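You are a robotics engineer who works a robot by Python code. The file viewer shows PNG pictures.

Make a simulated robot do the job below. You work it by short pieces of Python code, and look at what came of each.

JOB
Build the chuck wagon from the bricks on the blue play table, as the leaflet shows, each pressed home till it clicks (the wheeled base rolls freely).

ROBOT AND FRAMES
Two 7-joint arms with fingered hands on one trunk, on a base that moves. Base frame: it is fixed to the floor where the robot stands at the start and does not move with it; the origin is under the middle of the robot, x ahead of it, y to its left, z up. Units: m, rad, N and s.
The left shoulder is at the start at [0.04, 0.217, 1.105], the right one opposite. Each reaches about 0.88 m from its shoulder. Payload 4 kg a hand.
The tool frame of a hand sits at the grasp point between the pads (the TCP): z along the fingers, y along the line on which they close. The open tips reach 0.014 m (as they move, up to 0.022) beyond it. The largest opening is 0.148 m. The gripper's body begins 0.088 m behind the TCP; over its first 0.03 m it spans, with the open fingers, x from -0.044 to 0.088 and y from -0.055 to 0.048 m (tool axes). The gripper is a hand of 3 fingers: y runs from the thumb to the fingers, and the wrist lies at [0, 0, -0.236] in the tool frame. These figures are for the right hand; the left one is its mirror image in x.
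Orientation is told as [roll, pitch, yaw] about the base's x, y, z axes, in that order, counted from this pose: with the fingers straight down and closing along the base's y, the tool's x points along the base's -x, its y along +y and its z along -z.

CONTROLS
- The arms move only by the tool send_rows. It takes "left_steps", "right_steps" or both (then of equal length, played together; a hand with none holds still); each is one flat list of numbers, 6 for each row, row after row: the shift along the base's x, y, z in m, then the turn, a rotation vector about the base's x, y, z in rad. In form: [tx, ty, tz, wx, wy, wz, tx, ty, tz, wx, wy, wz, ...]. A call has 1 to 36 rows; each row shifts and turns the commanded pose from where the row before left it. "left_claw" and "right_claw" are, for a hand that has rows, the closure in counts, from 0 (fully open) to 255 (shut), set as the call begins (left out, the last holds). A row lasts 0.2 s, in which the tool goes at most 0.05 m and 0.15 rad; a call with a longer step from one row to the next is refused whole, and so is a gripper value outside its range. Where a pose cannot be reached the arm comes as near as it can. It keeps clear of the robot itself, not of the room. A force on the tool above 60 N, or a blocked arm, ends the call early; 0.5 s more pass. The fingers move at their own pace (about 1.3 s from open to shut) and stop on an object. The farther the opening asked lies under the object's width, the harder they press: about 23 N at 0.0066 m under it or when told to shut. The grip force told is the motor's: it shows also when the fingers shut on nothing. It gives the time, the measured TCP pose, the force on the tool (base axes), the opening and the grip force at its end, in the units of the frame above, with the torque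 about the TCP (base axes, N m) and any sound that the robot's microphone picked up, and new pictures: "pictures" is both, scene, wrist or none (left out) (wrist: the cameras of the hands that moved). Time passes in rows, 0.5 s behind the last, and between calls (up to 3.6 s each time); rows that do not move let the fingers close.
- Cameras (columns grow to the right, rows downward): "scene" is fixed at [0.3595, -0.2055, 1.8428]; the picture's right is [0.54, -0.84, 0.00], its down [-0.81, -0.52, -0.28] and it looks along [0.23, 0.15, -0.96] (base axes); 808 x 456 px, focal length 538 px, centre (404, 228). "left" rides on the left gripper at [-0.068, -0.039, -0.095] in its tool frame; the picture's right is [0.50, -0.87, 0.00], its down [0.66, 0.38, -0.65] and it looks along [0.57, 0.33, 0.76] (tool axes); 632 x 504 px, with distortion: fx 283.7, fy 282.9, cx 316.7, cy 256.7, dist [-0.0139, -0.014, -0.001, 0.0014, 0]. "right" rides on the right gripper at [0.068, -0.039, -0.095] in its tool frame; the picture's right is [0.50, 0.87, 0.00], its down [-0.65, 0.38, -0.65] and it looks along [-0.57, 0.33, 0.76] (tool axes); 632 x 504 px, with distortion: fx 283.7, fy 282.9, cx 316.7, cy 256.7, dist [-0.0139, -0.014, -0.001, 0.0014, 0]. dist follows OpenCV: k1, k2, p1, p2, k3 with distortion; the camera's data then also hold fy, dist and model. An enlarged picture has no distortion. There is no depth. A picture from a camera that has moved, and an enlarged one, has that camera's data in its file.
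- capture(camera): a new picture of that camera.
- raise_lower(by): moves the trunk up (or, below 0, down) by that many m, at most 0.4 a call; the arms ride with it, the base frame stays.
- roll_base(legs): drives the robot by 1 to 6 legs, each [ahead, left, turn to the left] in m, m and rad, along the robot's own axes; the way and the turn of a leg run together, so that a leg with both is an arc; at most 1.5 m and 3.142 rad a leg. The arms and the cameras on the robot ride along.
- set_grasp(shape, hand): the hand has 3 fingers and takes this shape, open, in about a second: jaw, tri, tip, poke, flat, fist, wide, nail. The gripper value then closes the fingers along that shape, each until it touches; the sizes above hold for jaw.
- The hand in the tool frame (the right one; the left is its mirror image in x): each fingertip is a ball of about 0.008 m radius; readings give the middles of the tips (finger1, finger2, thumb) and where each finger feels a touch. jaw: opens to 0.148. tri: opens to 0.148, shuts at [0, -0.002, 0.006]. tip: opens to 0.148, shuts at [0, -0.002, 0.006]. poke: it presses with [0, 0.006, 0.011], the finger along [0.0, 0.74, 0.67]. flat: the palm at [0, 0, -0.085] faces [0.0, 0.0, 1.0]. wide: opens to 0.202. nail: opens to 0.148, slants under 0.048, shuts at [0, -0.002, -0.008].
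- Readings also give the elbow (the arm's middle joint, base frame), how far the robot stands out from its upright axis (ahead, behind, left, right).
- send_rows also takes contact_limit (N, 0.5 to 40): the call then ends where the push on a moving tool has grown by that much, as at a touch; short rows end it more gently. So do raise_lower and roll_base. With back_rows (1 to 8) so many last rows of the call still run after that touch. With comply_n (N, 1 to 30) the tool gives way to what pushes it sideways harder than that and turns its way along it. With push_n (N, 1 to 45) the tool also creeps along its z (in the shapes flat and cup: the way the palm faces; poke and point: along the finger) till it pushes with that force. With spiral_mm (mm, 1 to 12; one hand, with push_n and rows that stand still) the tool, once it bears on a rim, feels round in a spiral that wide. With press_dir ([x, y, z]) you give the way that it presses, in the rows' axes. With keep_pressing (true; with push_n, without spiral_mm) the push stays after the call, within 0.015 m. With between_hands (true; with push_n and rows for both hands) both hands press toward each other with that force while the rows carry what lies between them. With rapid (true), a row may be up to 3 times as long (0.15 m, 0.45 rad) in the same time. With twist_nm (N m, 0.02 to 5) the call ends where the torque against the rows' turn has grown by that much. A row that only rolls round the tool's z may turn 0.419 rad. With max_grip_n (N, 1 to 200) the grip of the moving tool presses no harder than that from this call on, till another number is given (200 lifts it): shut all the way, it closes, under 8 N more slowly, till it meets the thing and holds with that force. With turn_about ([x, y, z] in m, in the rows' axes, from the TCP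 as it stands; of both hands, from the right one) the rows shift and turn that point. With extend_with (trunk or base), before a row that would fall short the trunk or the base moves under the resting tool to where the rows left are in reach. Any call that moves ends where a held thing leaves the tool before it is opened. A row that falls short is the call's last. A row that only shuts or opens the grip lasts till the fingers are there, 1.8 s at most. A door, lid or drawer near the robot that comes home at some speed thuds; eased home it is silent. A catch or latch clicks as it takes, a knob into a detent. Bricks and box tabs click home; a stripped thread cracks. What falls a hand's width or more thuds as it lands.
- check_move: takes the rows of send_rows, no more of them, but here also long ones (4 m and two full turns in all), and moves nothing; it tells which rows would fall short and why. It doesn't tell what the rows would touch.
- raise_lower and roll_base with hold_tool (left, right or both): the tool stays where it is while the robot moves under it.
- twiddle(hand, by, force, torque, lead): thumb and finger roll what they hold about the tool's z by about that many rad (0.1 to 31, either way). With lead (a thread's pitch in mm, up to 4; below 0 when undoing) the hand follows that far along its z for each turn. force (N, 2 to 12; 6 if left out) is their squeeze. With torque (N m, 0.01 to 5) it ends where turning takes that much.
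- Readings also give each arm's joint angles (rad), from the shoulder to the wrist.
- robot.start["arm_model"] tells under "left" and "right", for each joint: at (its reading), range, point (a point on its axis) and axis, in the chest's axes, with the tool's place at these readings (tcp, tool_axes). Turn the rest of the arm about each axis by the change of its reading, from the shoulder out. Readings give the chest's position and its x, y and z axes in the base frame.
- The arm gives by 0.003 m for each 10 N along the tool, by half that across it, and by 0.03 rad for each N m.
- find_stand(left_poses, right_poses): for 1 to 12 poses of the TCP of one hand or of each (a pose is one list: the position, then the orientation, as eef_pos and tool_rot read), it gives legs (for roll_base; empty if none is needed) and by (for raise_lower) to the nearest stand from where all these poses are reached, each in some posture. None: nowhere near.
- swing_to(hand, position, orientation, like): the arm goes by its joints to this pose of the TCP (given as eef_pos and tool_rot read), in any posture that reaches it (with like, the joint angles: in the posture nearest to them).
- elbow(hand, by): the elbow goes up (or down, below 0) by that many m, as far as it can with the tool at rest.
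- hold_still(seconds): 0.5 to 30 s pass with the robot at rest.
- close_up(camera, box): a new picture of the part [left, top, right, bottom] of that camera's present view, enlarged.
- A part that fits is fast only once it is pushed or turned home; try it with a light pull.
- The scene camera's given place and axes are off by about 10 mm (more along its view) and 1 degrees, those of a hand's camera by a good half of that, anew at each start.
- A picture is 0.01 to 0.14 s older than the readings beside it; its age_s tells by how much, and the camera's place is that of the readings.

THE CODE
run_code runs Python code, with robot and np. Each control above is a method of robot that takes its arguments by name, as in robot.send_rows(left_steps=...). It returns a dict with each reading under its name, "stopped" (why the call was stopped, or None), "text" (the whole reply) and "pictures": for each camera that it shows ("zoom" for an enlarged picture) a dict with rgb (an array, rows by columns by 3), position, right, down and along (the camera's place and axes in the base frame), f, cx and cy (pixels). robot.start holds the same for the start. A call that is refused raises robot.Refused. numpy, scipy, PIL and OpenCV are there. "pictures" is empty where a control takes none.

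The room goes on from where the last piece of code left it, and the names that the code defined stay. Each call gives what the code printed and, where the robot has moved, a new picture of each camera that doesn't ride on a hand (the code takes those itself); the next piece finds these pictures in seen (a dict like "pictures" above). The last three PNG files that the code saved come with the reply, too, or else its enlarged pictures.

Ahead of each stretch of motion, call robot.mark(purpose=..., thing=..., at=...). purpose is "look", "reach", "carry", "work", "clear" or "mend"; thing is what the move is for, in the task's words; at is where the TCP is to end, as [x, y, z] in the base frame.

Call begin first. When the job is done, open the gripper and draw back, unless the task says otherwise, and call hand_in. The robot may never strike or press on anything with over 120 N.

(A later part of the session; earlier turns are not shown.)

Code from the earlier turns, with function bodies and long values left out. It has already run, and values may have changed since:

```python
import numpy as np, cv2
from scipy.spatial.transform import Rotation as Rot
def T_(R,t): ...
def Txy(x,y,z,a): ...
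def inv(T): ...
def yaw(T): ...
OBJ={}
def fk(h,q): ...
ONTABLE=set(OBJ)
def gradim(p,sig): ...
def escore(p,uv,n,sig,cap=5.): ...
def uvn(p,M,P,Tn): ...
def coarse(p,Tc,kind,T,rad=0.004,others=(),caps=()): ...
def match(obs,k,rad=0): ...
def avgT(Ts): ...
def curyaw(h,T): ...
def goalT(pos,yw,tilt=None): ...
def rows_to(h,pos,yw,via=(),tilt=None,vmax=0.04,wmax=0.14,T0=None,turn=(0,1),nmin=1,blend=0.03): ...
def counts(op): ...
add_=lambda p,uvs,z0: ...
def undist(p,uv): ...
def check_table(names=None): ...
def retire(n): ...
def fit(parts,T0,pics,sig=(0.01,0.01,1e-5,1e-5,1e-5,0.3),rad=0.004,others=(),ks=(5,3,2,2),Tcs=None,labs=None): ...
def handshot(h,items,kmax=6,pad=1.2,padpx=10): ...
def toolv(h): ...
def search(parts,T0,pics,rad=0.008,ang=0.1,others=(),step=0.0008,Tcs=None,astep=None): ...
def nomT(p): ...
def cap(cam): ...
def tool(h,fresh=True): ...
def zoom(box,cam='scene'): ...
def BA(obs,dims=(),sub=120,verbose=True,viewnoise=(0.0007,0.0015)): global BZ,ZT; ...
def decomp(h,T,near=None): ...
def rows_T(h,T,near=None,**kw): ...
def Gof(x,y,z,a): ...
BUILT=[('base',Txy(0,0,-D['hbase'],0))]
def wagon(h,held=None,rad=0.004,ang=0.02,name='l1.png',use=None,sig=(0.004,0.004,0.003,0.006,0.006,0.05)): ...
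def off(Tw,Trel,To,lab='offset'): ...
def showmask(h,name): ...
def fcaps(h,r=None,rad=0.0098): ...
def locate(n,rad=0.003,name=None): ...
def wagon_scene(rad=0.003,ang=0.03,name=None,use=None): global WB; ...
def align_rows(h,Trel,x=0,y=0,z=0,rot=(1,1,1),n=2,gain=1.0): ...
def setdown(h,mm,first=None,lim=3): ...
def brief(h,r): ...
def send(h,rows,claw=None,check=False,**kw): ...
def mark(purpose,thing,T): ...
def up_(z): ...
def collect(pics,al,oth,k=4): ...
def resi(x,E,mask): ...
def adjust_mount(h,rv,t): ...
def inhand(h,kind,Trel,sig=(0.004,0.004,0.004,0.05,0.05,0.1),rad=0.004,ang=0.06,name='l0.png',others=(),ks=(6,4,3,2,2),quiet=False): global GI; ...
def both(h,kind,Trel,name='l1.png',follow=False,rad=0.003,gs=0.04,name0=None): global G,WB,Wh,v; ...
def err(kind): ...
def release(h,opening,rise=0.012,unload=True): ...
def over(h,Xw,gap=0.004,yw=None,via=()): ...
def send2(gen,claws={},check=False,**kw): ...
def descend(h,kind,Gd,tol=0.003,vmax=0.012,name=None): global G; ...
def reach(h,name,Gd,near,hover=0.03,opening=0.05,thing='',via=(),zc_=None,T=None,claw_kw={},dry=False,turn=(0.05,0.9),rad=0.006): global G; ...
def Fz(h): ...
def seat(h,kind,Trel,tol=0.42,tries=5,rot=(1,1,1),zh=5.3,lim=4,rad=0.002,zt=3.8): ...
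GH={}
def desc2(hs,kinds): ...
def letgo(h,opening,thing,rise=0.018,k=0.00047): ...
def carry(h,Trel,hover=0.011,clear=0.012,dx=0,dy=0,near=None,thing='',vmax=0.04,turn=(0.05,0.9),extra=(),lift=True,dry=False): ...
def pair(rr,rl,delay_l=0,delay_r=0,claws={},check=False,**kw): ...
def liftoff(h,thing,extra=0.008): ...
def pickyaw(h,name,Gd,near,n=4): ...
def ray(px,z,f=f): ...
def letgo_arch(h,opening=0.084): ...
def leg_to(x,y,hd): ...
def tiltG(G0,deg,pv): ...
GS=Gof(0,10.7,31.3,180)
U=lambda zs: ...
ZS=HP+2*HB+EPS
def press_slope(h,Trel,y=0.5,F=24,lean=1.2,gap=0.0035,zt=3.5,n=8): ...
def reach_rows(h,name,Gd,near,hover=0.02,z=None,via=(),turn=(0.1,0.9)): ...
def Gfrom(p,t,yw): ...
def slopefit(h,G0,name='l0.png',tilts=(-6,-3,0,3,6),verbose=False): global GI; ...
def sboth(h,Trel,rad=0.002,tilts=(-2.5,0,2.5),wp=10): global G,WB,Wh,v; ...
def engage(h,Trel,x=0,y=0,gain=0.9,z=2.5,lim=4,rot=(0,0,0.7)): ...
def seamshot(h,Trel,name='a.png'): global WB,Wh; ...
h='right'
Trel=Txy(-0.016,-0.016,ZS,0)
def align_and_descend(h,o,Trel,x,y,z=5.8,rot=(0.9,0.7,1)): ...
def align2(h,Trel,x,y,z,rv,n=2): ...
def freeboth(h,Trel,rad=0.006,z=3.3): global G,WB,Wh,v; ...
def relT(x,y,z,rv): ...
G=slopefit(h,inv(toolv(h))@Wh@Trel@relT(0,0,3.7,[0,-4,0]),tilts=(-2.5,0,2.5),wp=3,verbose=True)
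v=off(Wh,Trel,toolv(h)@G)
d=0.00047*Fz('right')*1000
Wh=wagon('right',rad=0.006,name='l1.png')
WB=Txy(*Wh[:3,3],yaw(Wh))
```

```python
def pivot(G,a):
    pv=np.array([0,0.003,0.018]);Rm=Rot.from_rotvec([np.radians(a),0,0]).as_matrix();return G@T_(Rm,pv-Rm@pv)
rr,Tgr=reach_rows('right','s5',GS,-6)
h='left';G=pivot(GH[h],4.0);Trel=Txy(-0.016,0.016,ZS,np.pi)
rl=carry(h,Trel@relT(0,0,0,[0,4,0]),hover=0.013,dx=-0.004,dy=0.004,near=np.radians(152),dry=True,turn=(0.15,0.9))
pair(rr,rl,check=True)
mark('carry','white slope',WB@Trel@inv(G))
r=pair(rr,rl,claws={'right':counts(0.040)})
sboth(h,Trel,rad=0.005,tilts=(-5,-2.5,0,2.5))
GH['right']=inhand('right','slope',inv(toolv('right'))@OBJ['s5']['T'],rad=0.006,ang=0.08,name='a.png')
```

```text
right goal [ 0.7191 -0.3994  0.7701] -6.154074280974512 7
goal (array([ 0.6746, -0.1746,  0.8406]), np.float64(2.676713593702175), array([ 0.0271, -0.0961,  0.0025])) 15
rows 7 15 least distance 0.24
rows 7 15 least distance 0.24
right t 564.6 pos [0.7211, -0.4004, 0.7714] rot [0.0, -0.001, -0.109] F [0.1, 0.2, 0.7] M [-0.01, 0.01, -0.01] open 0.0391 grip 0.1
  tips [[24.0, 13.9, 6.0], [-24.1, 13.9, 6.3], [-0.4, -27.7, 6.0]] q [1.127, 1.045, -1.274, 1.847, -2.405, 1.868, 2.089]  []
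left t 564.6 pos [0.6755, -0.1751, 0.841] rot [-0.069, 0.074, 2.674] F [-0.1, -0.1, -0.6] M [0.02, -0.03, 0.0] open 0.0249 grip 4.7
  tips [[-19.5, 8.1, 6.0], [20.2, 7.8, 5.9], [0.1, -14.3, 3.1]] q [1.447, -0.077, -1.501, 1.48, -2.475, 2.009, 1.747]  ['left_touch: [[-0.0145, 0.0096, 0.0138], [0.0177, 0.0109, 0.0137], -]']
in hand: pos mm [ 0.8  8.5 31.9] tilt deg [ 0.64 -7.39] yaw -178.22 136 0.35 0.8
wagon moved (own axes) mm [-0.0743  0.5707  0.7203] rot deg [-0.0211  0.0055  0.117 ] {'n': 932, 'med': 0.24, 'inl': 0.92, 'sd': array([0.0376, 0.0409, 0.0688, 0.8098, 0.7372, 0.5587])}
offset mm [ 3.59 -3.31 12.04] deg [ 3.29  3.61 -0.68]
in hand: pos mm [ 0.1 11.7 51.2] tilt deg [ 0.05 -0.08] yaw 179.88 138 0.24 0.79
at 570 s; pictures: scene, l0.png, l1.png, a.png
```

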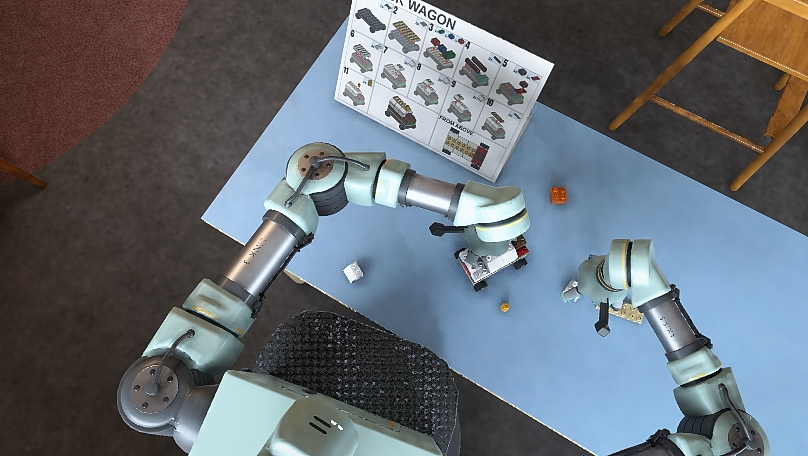

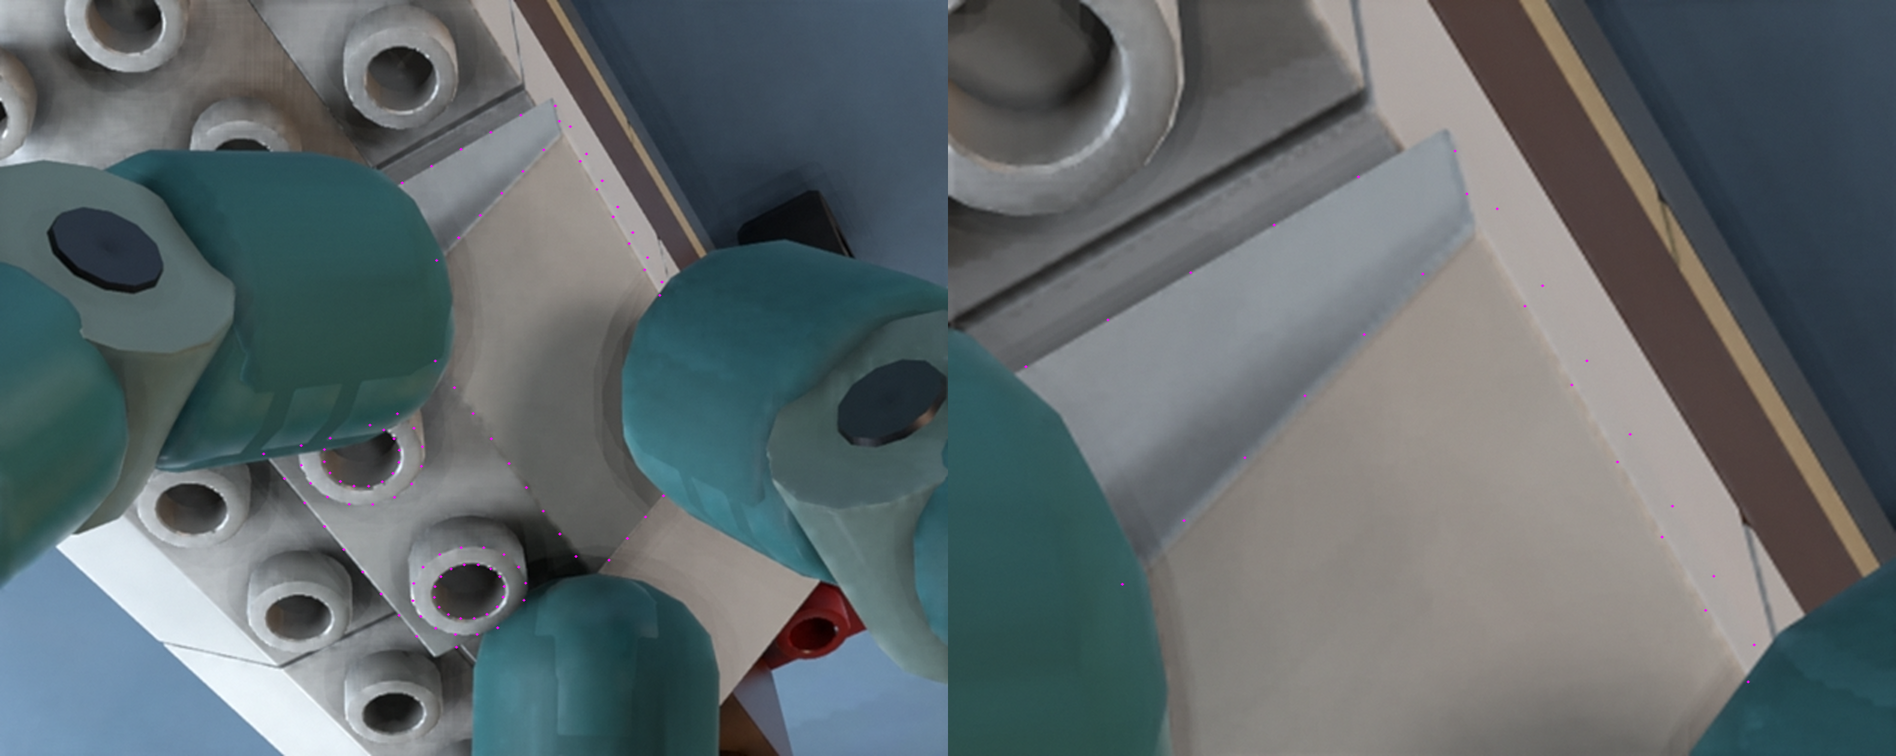

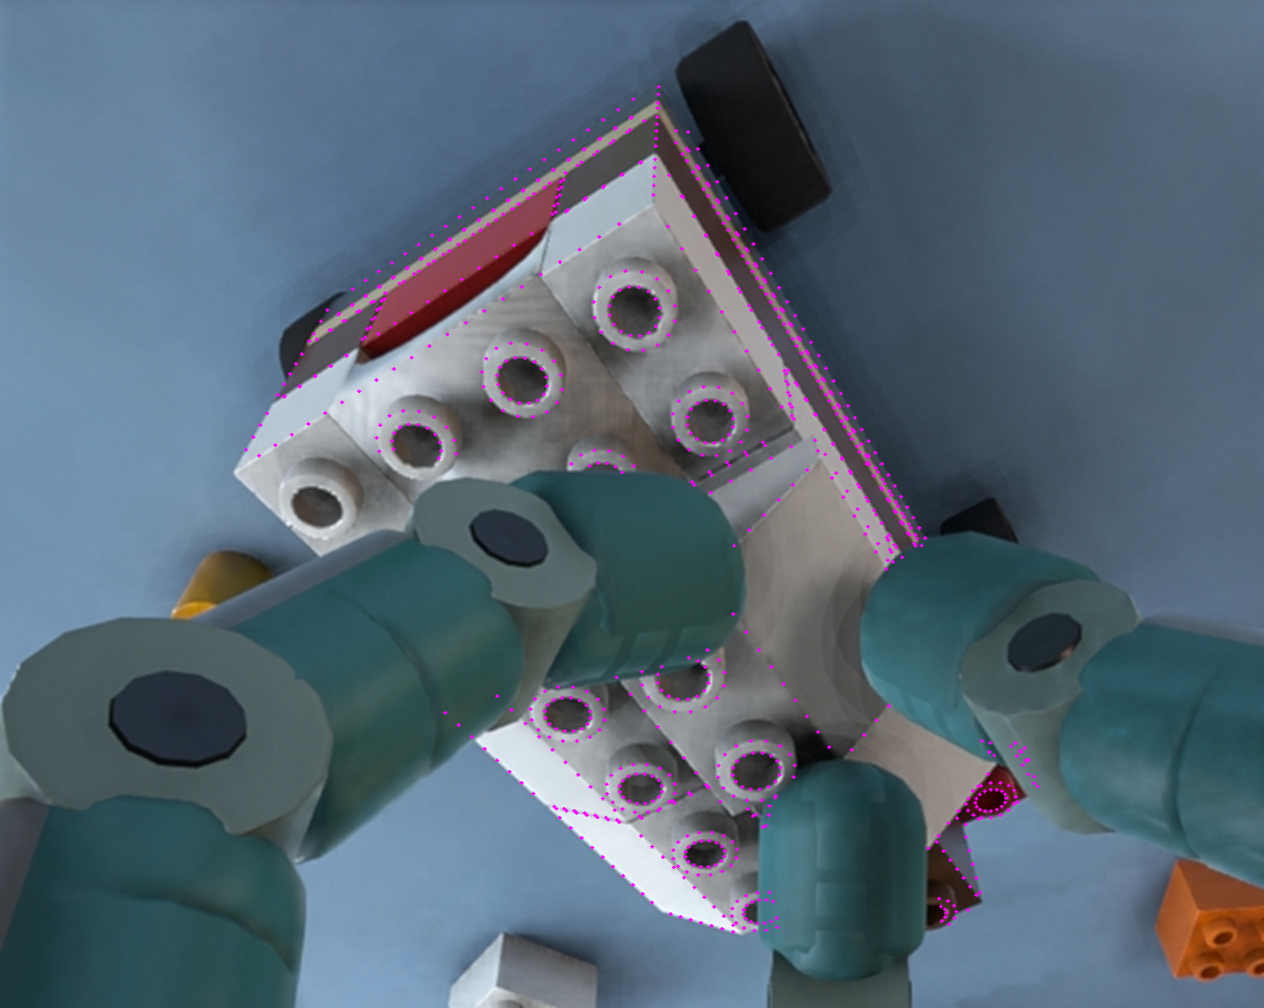

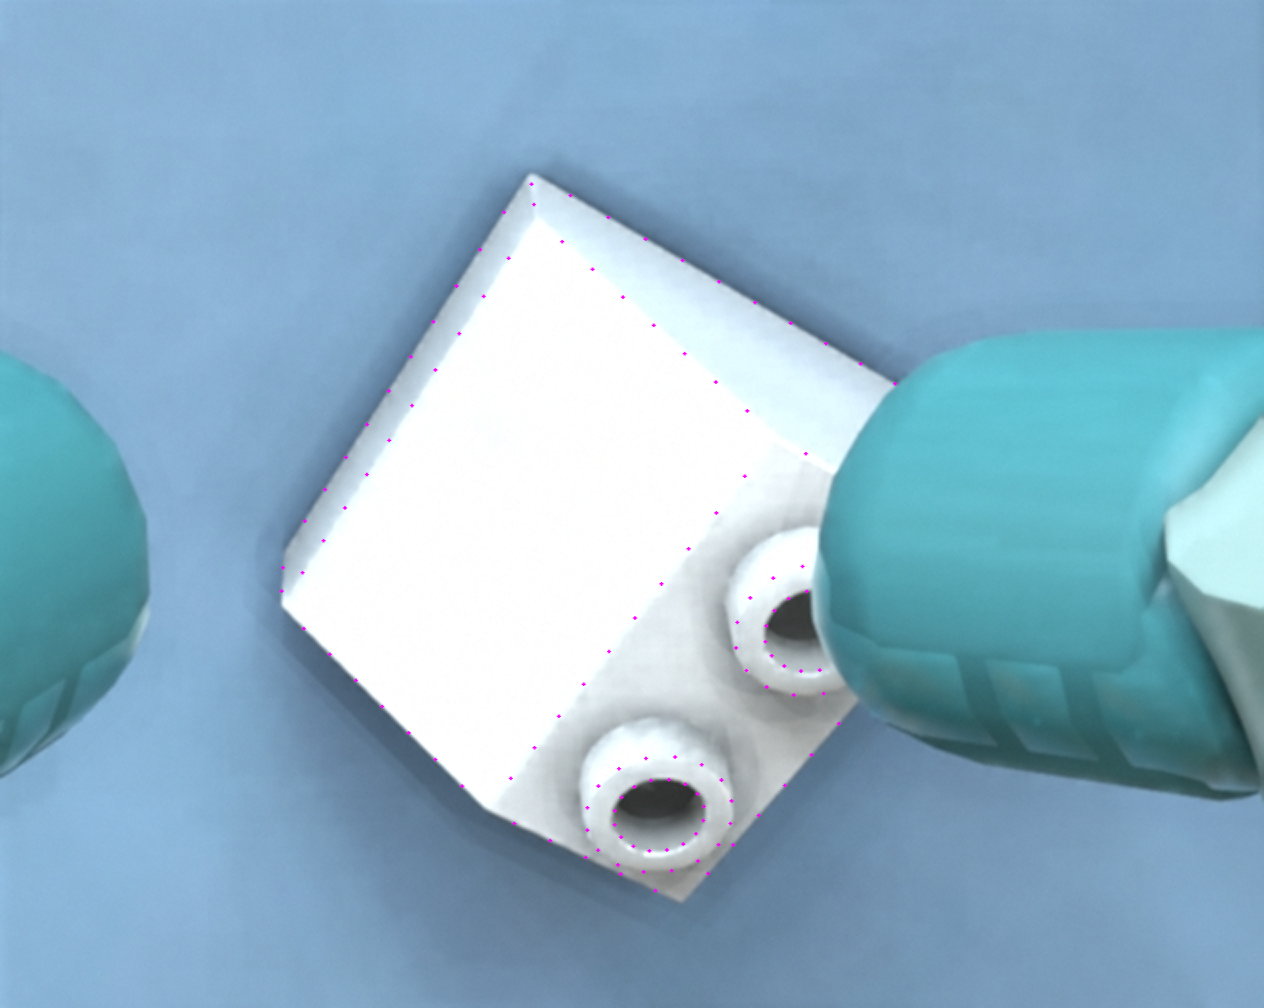

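```python
GS=Gof(0,11.5,31.3,180)
def align_and_descend(h,o,Trel,x,y,z,rv):
    ro=np.zeros((0,6))
    if o:
        Tp=toolv(o)@GH[o];Tp=Txy(*Tp[:3,3],yaw(Tp))
        ro=rows_T(o,Tp@inv(GS),vmax=0.008)
    rh=np.array(align2(h,Trel,x,y,z,rv,n=max(3,len(ro))))
    mark('carry','white slope',Wh@Trel@inv(G))
    if o:
        r=pair(rh,ro) if h=='right' else pair(ro,rh)
        GH[o]=inhand(o,'slope',inv(toolv(o))@Tp,name='a.png')
    else: send(h,rh)
    sboth(h,Trel)
align_and_descend('left','right',Trel,0.3,-0.3,5.8,[0.3,4.2,0])
```

```text
rows 3 3 least distance 0.239
right t 573.1 pos [0.7204, -0.3993, 0.7507] rot [0.0, -0.001, -0.109] F [-0.2, -0.1, 0.1] M [-0.01, 0.0, 0.01] open 0.0391 grip 0.1
  tips [[24.0, 13.9, 6.0], [-24.1, 13.9, 6.3], [-0.4, -27.7, 6.0]] q [1.077, 1.03, -1.274, 1.82, -2.419, 1.815, 2.107]  []
left t 573.1 pos [0.6762, -0.1809, 0.835] rot [-0.118, 0.086, 2.686] F [0.1, -0.3, 0.7] M [0.0, -0.02, 0.01] open 0.0249 grip 5.0
  tips [[-19.5, 8.1, 6.0], [20.2, 7.8, 5.9], [0.1, -14.3, 3.1]] q [1.457, -0.108, -1.553, 1.471, -2.487, 1.988, 1.805]  ['left_touch: [[-0.0146, 0.01, 0.0134], [0.017, 0.0111, 0.0143], -]']
in hand: pos mm [ 0.1 11.3 31.1] tilt deg [ 0.12 -0.1 ] yaw 179.96 156 0.26 0.92
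in hand: pos mm [ 0.8  8.5 31.9] tilt deg [ 0.55 -7.48] yaw -178.3 149 0.29 0.84
wagon moved (own axes) mm [-0.1609 -0.0022 -0.5289] rot deg [-0.0007  0.0413 -0.0155] {'n': 967, 'med': 0.33, 'inl': 0.87, 'sd': array([0.0381, 0.0434, 0.0677, 0.8603, 0.7413, 0.569 ])}
offset mm [-0.25 -0.13  6.32] deg [0.6  4.45 0.13]
at 577 s; pictures: scene, a.png, l0.png, l1.png
```

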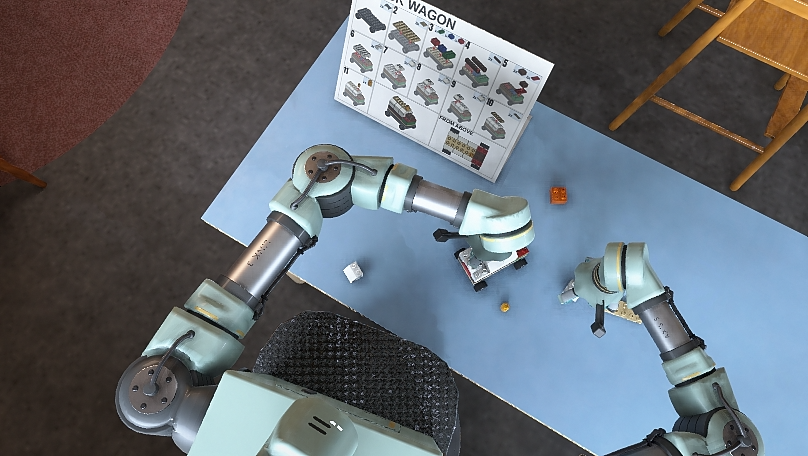

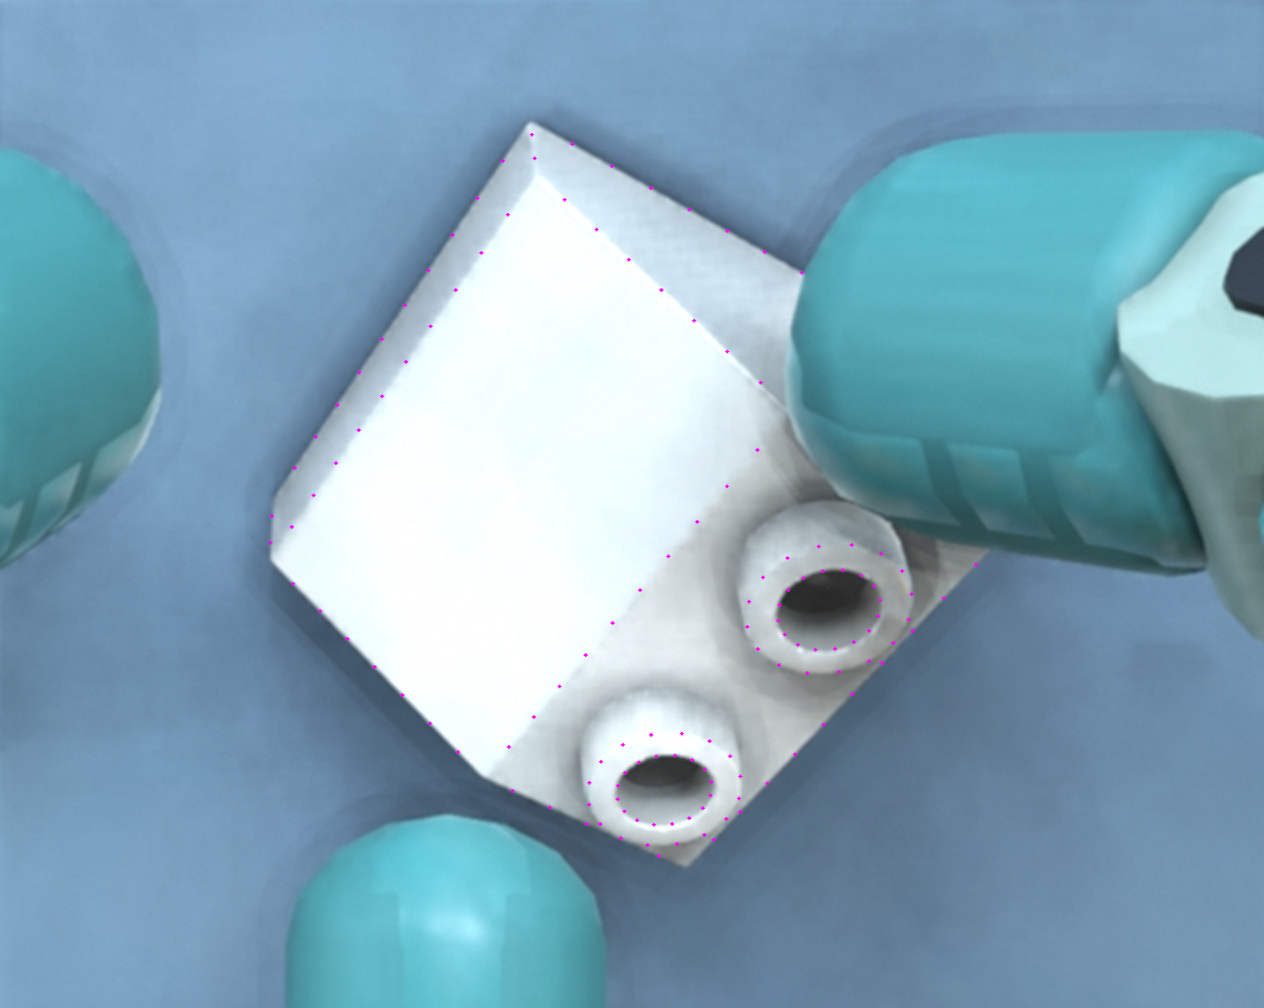

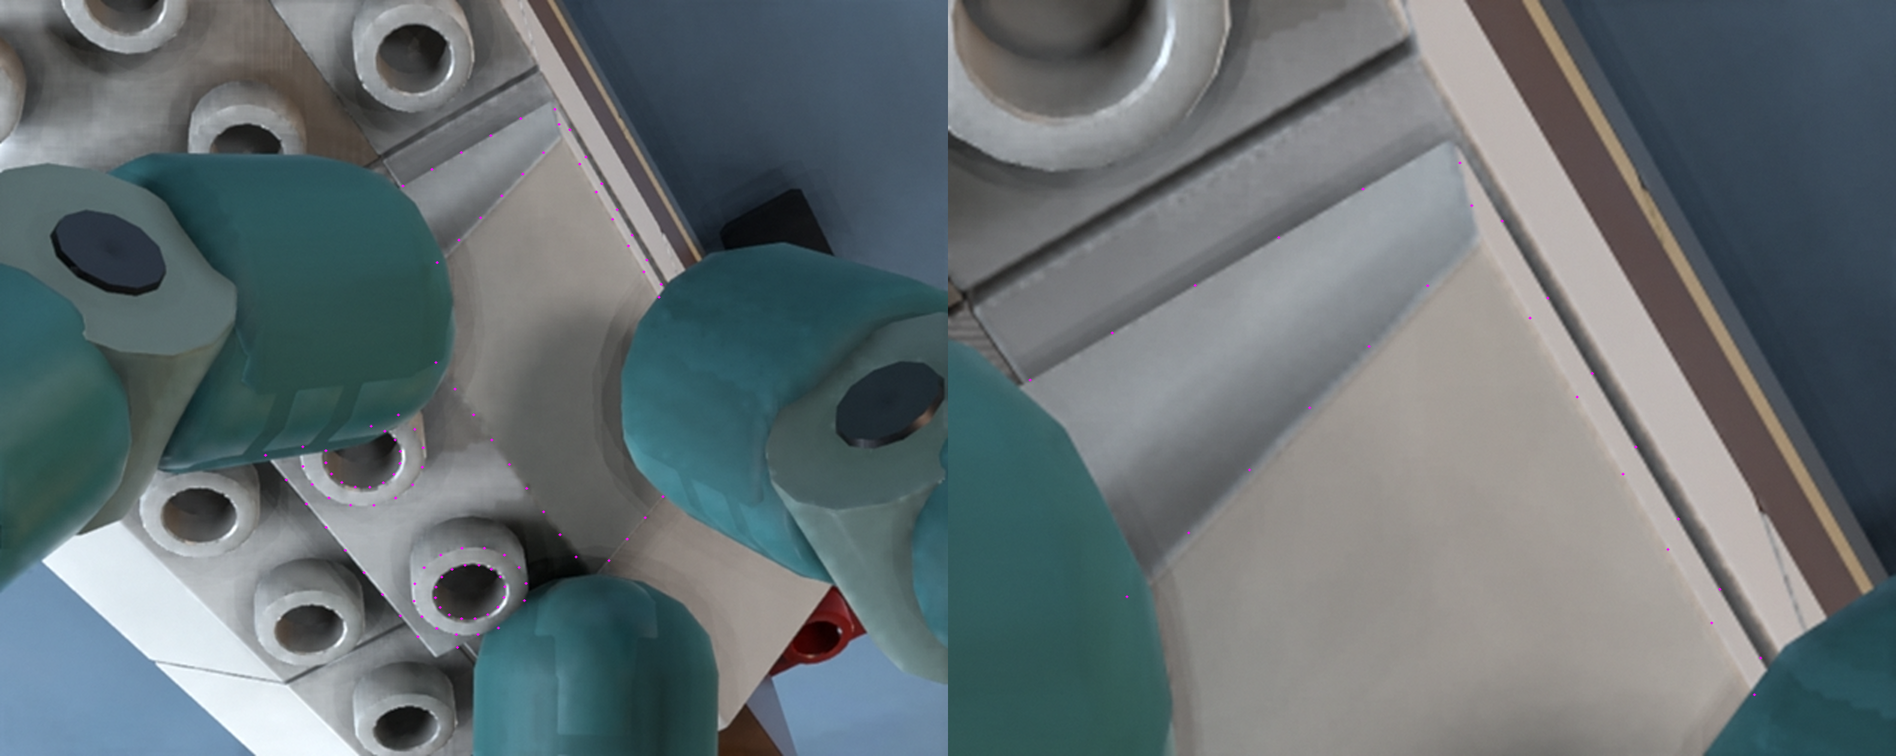

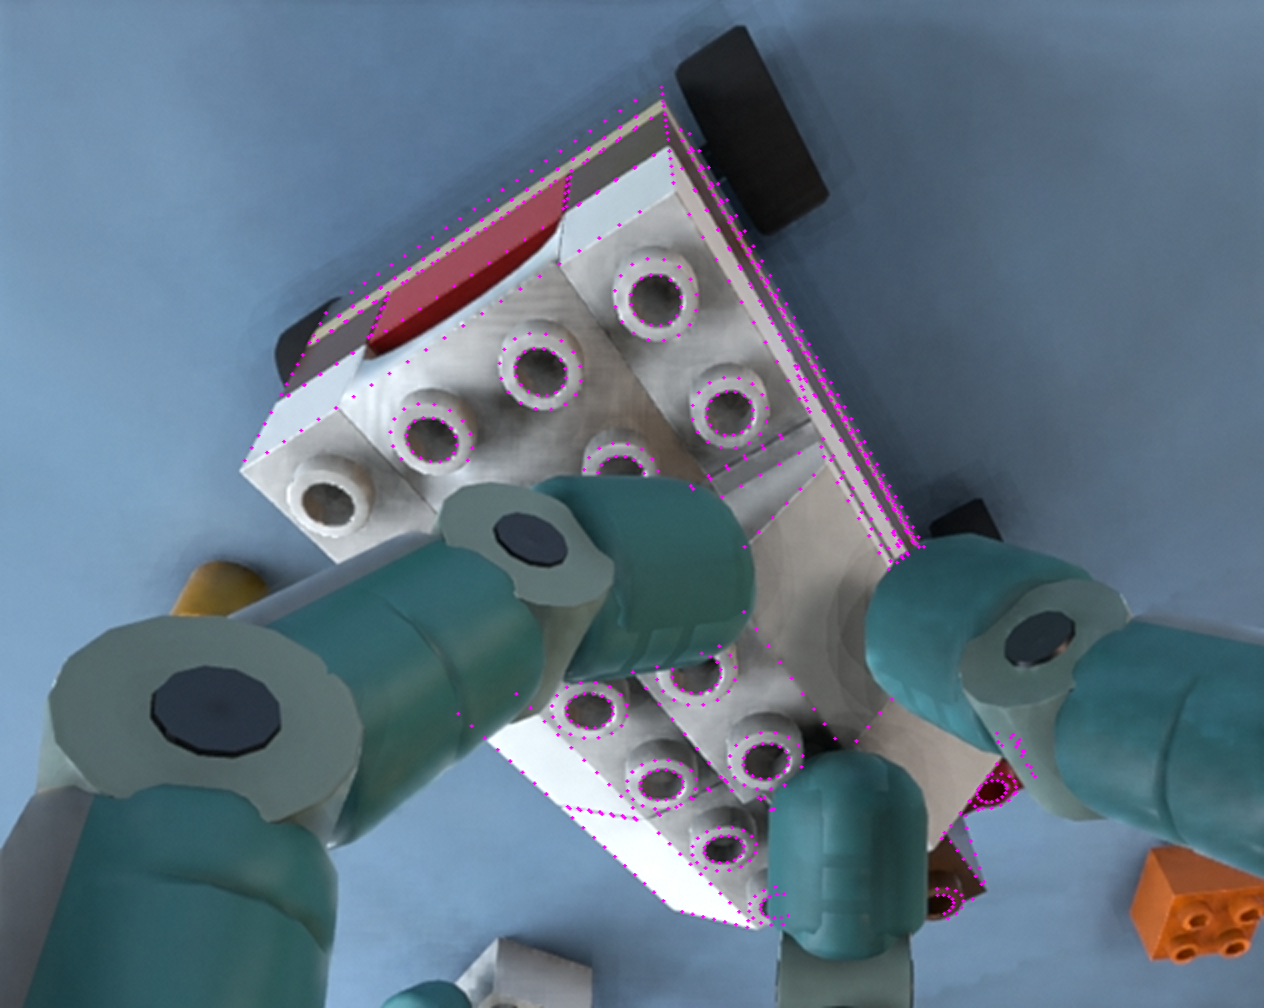

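```python
r=engage(h,Trel,0.05,0,z=2.8,rot=(0,0,0))
sboth(h,Trel)
```

```text
left t 580.5 pos [0.6769, -0.1811, 0.8333] rot [-0.118, 0.087, 2.685] F [0.2, -0.8, 1.5] M [-0.07, 0.02, 0.0] open 0.0249 grip 4.7
  tips [[-19.5, 8.1, 6.0], [20.2, 7.8, 5.9], [0.1, -14.3, 3.1]] q [1.452, -0.108, -1.555, 1.473, -2.491, 1.983, 1.806]  ['left_touch: [[-0.0145, 0.0102, 0.0141], [0.0169, 0.0113, 0.0146], -]']
in hand: pos mm [ 1.   8.1 31.7] tilt deg [ 0.76 -6.86] yaw -178.17 148 0.21 0.86
wagon moved (own axes) mm [ 1.0134 -0.4784  0.6135] rot deg [ 0.0367  0.0195 -0.0149] {'n': 942, 'med': 0.33, 'inl': 0.88, 'sd': array([0.0389, 0.0451, 0.0661, 0.8689, 0.7477, 0.5941])}
offset mm [ 0.07 -0.06  3.82] deg [-0.02  4.24  0.05]
at 583 s; pictures: scene, l0.png, l1.png
```

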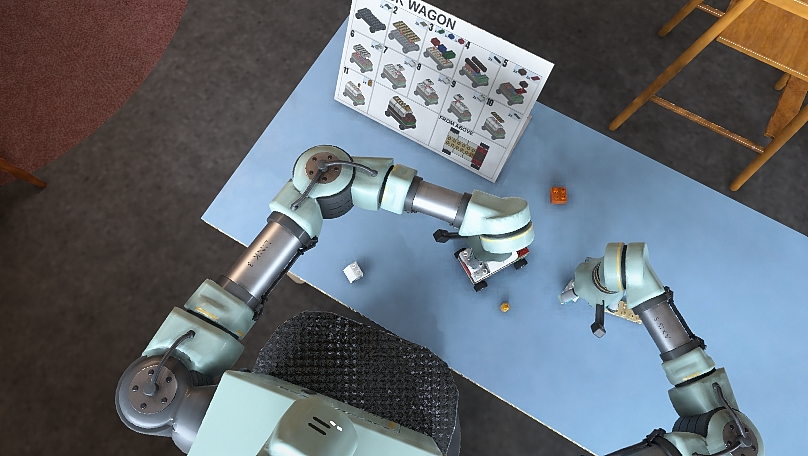

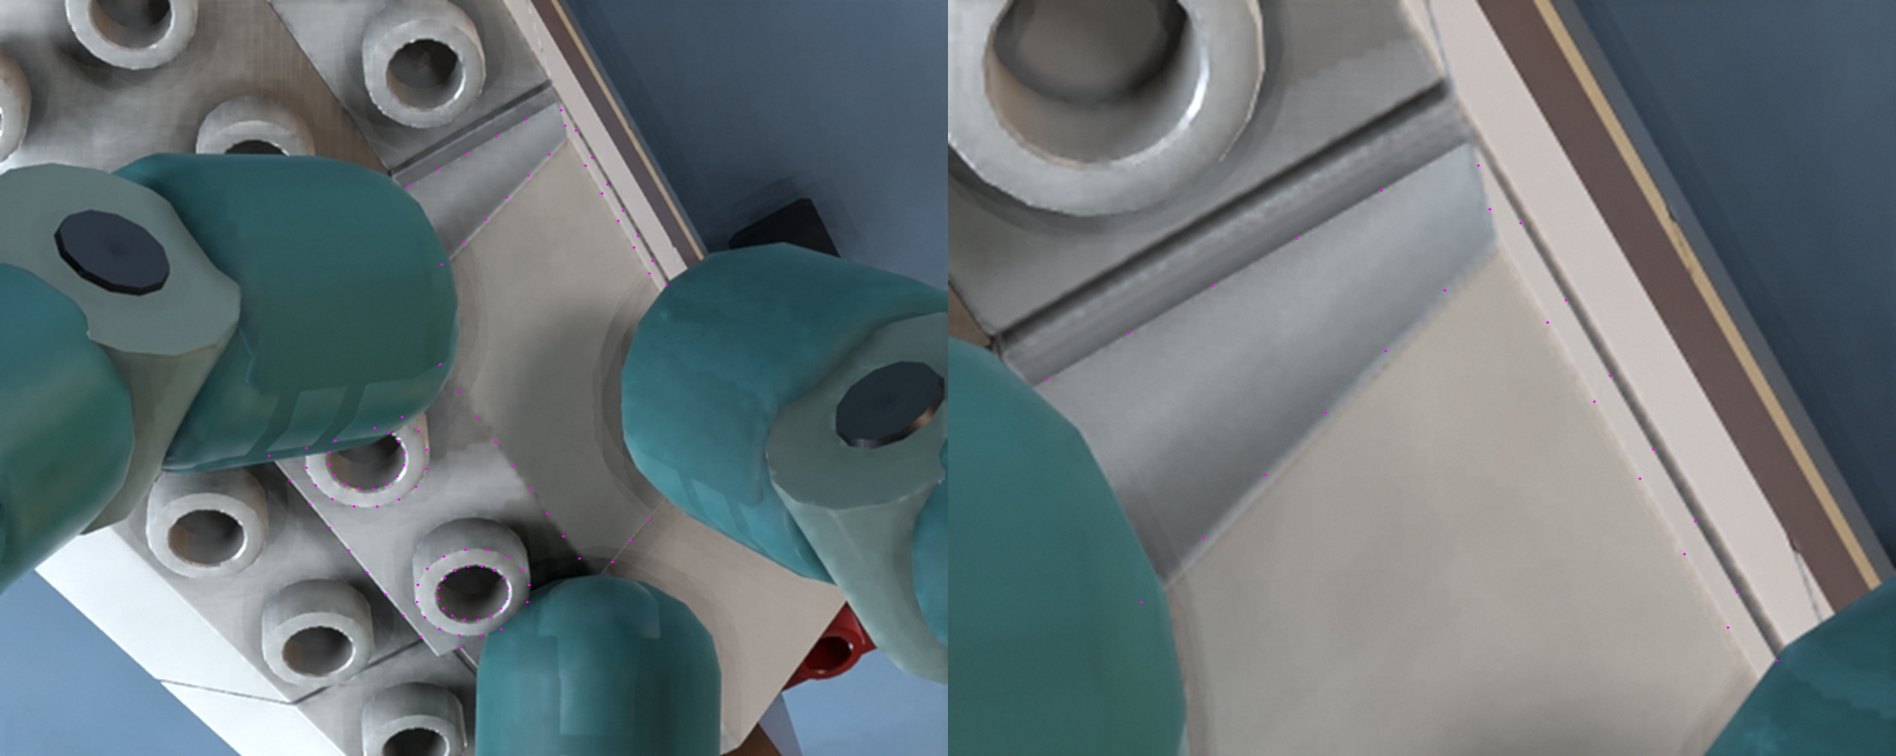

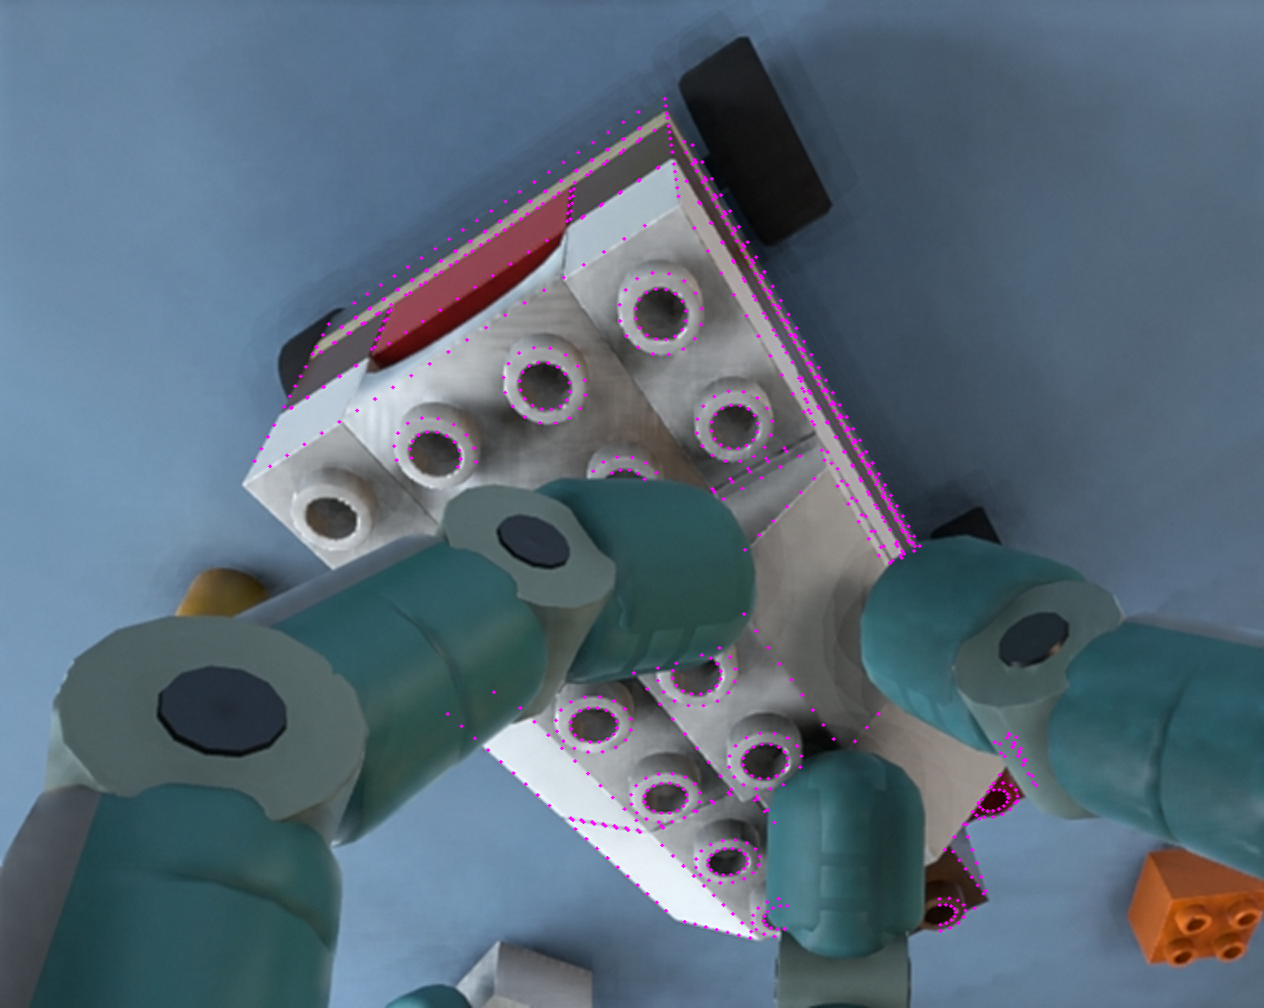

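```python
def freeboth(h,Trel,rel,rad=0.006):
    global G,Wh,WB,v
    Wh=wagon(h,('slope',inv(toolv(h))@WB@Trel@rel),rad=rad,name='l1.png',sig=(0.004,0.004,0.003,0.004,0.004,0.05));WB=Txy(*Wh[:3,3],yaw(Wh))
    G=slopefit(h,inv(toolv(h))@Wh@Trel@rel,tilts=(-2.5,0,2.5),wp=3)
    v=off(Wh,Trel,toolv(h)@G)
def release_slope(h,Trel):
    rel=relT(*v[:3],v[3:])
    mark('clear','white slope',toolv(h)[:3,3]+up_(0.011))
    send(h,U([0,0.7,3.8,6.5]),claw=counts(0.033))
    freeboth(h,Trel,rel)
release_slope(h,Trel)
```

```text
left t 585.2 pos [0.6769, -0.1807, 0.8442] rot [-0.118, 0.087, 2.685] F [-0.1, 0.2, 0.5] M [0.02, 0.02, 0.01] open 0.0334 grip 0.0
  tips [[-22.3, 11.6, 6.1], [22.4, 13.1, 5.3], [-0.7, -25.2, 5.8]] q [1.473, -0.108, -1.548, 1.478, -2.478, 1.997, 1.801]  []
wagon moved (own axes) mm [0.7636 0.7249 0.2383] rot deg [-0.0129  0.0472 -0.0416] {'n': 1224, 'med': 0.37, 'inl': 0.86, 'sd': array([0.0365, 0.0392, 0.0642, 0.8162, 0.6932, 0.463 ])}
in hand: pos mm [ 1.4 10.  42.4] tilt deg [ 2.16 -5.2 ] yaw -177.86 172 0.23 0.87
offset mm [ 0.07 -0.08  3.65] deg [-1.7   2.82 -0.03]
at 585 s; pictures: scene, l1.png, l0.png
```

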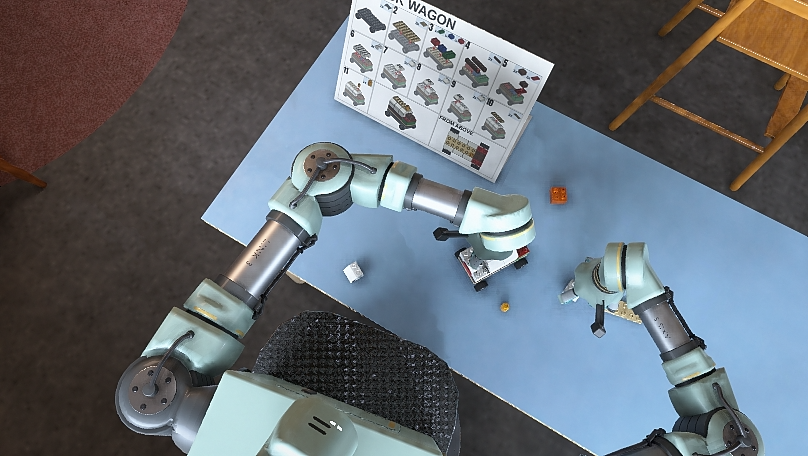

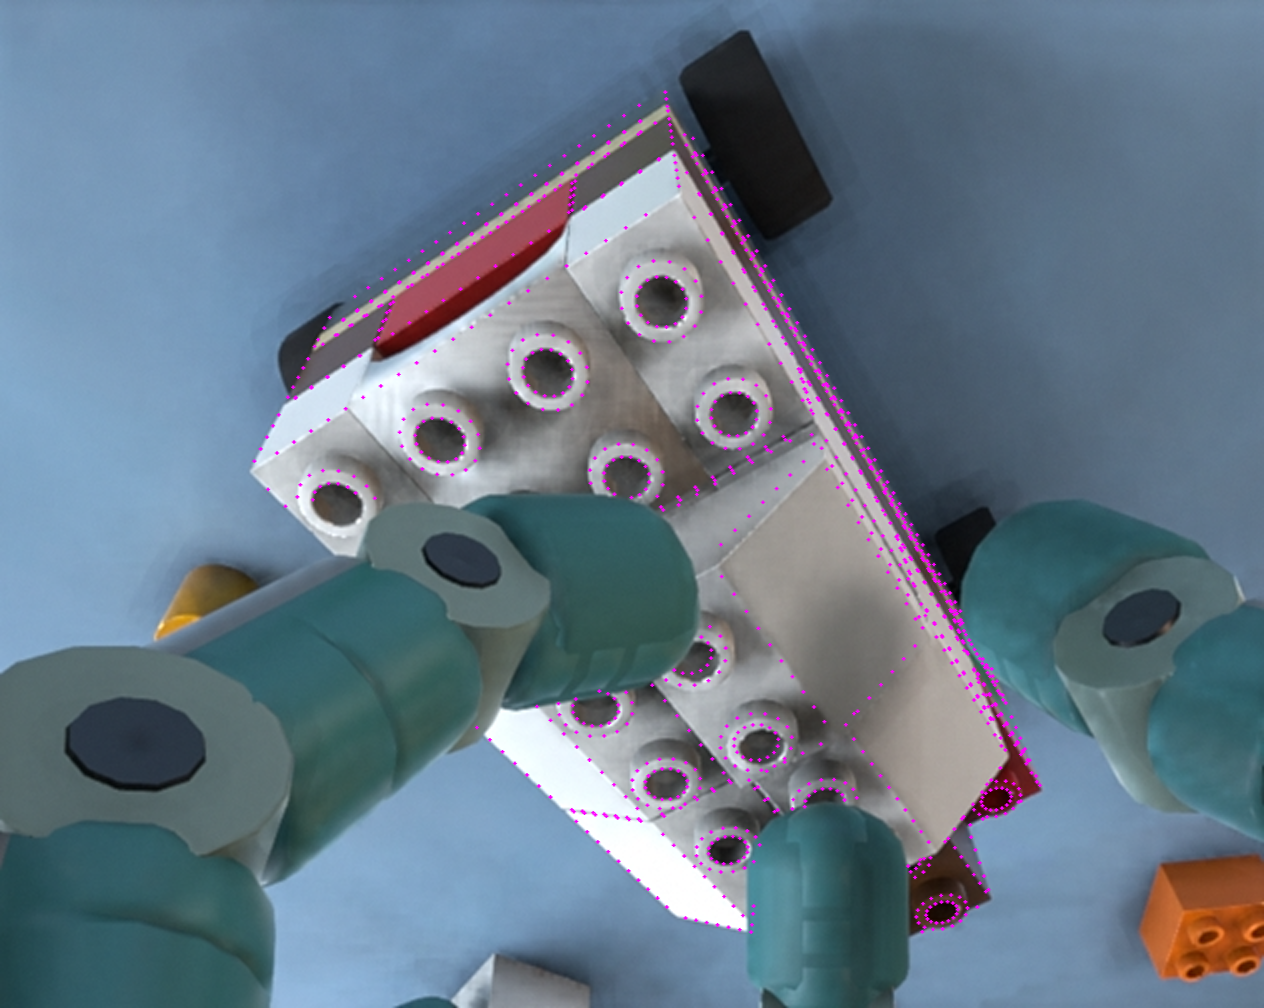

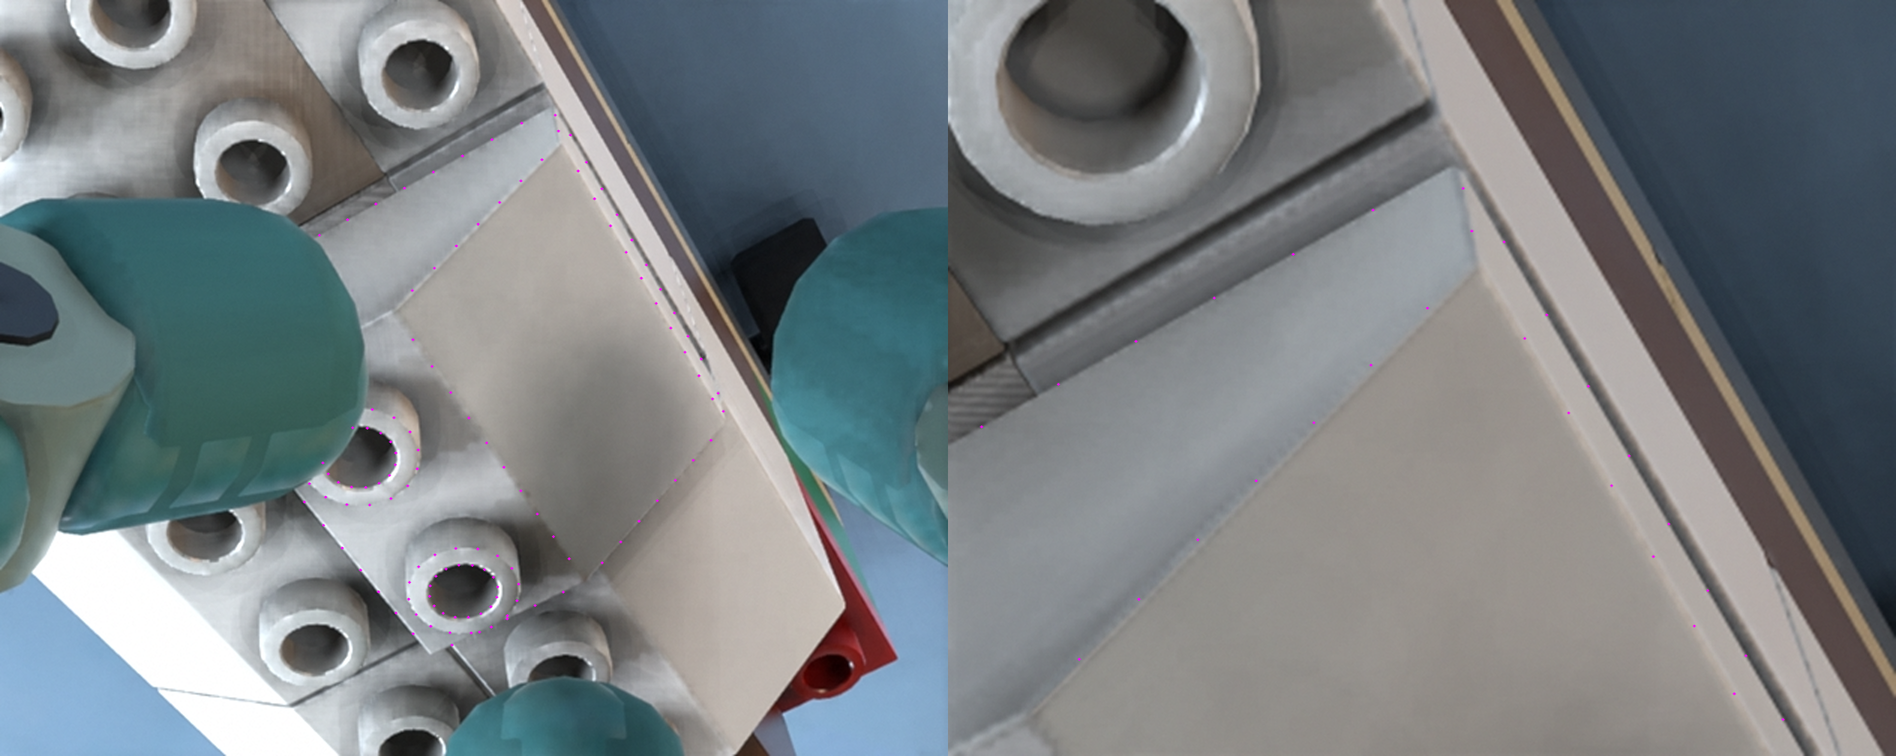

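```python
r=press_slope(h,Trel,y=2.8,F=30,lean=1.5,zt=4.0)
seamshot(h,Trel)
```

```text
left t 587.0 pos [0.6766, -0.1907, 0.8431] rot [-0.001, 0.0, 2.69] F [0.2, 0.0, 0.2] M [0.02, 0.02, -0.03] open 0.0 grip 15.1
  tips [[-5.4, 3.7, 6.2], [5.7, 4.3, 5.5], [-0.6, -6.5, 6.1]] q [1.45, -0.129, -1.499, 1.339, -2.37, 1.991, 1.686]  []
left t 588.8 pos [0.6774, -0.1925, 0.8339] rot [0.002, 0.009, 2.689] F [-0.4, -1.3, 30.1] M [-0.08, 0.09, -0.01] open 0.0 grip 15.2
  tips [[-4.5, 3.6, 5.9], [4.3, 3.2, 5.2], [-0.6, -6.5, 6.1]] q [1.431, -0.129, -1.503, 1.325, -2.377, 1.967, 1.684]  ['heard: click']
wagon moved (own axes) mm [-1.3677 -1.2102 -0.9632] rot deg [0.0643 0.0575 0.0207] {'n': 1105, 'med': 0.29, 'inl': 0.89, 'sd': array([0.0369, 0.0415, 0.0639, 0.8667, 0.7649, 0.5466])}
at 589 s; pictures: scene, l1.png, a.png
```

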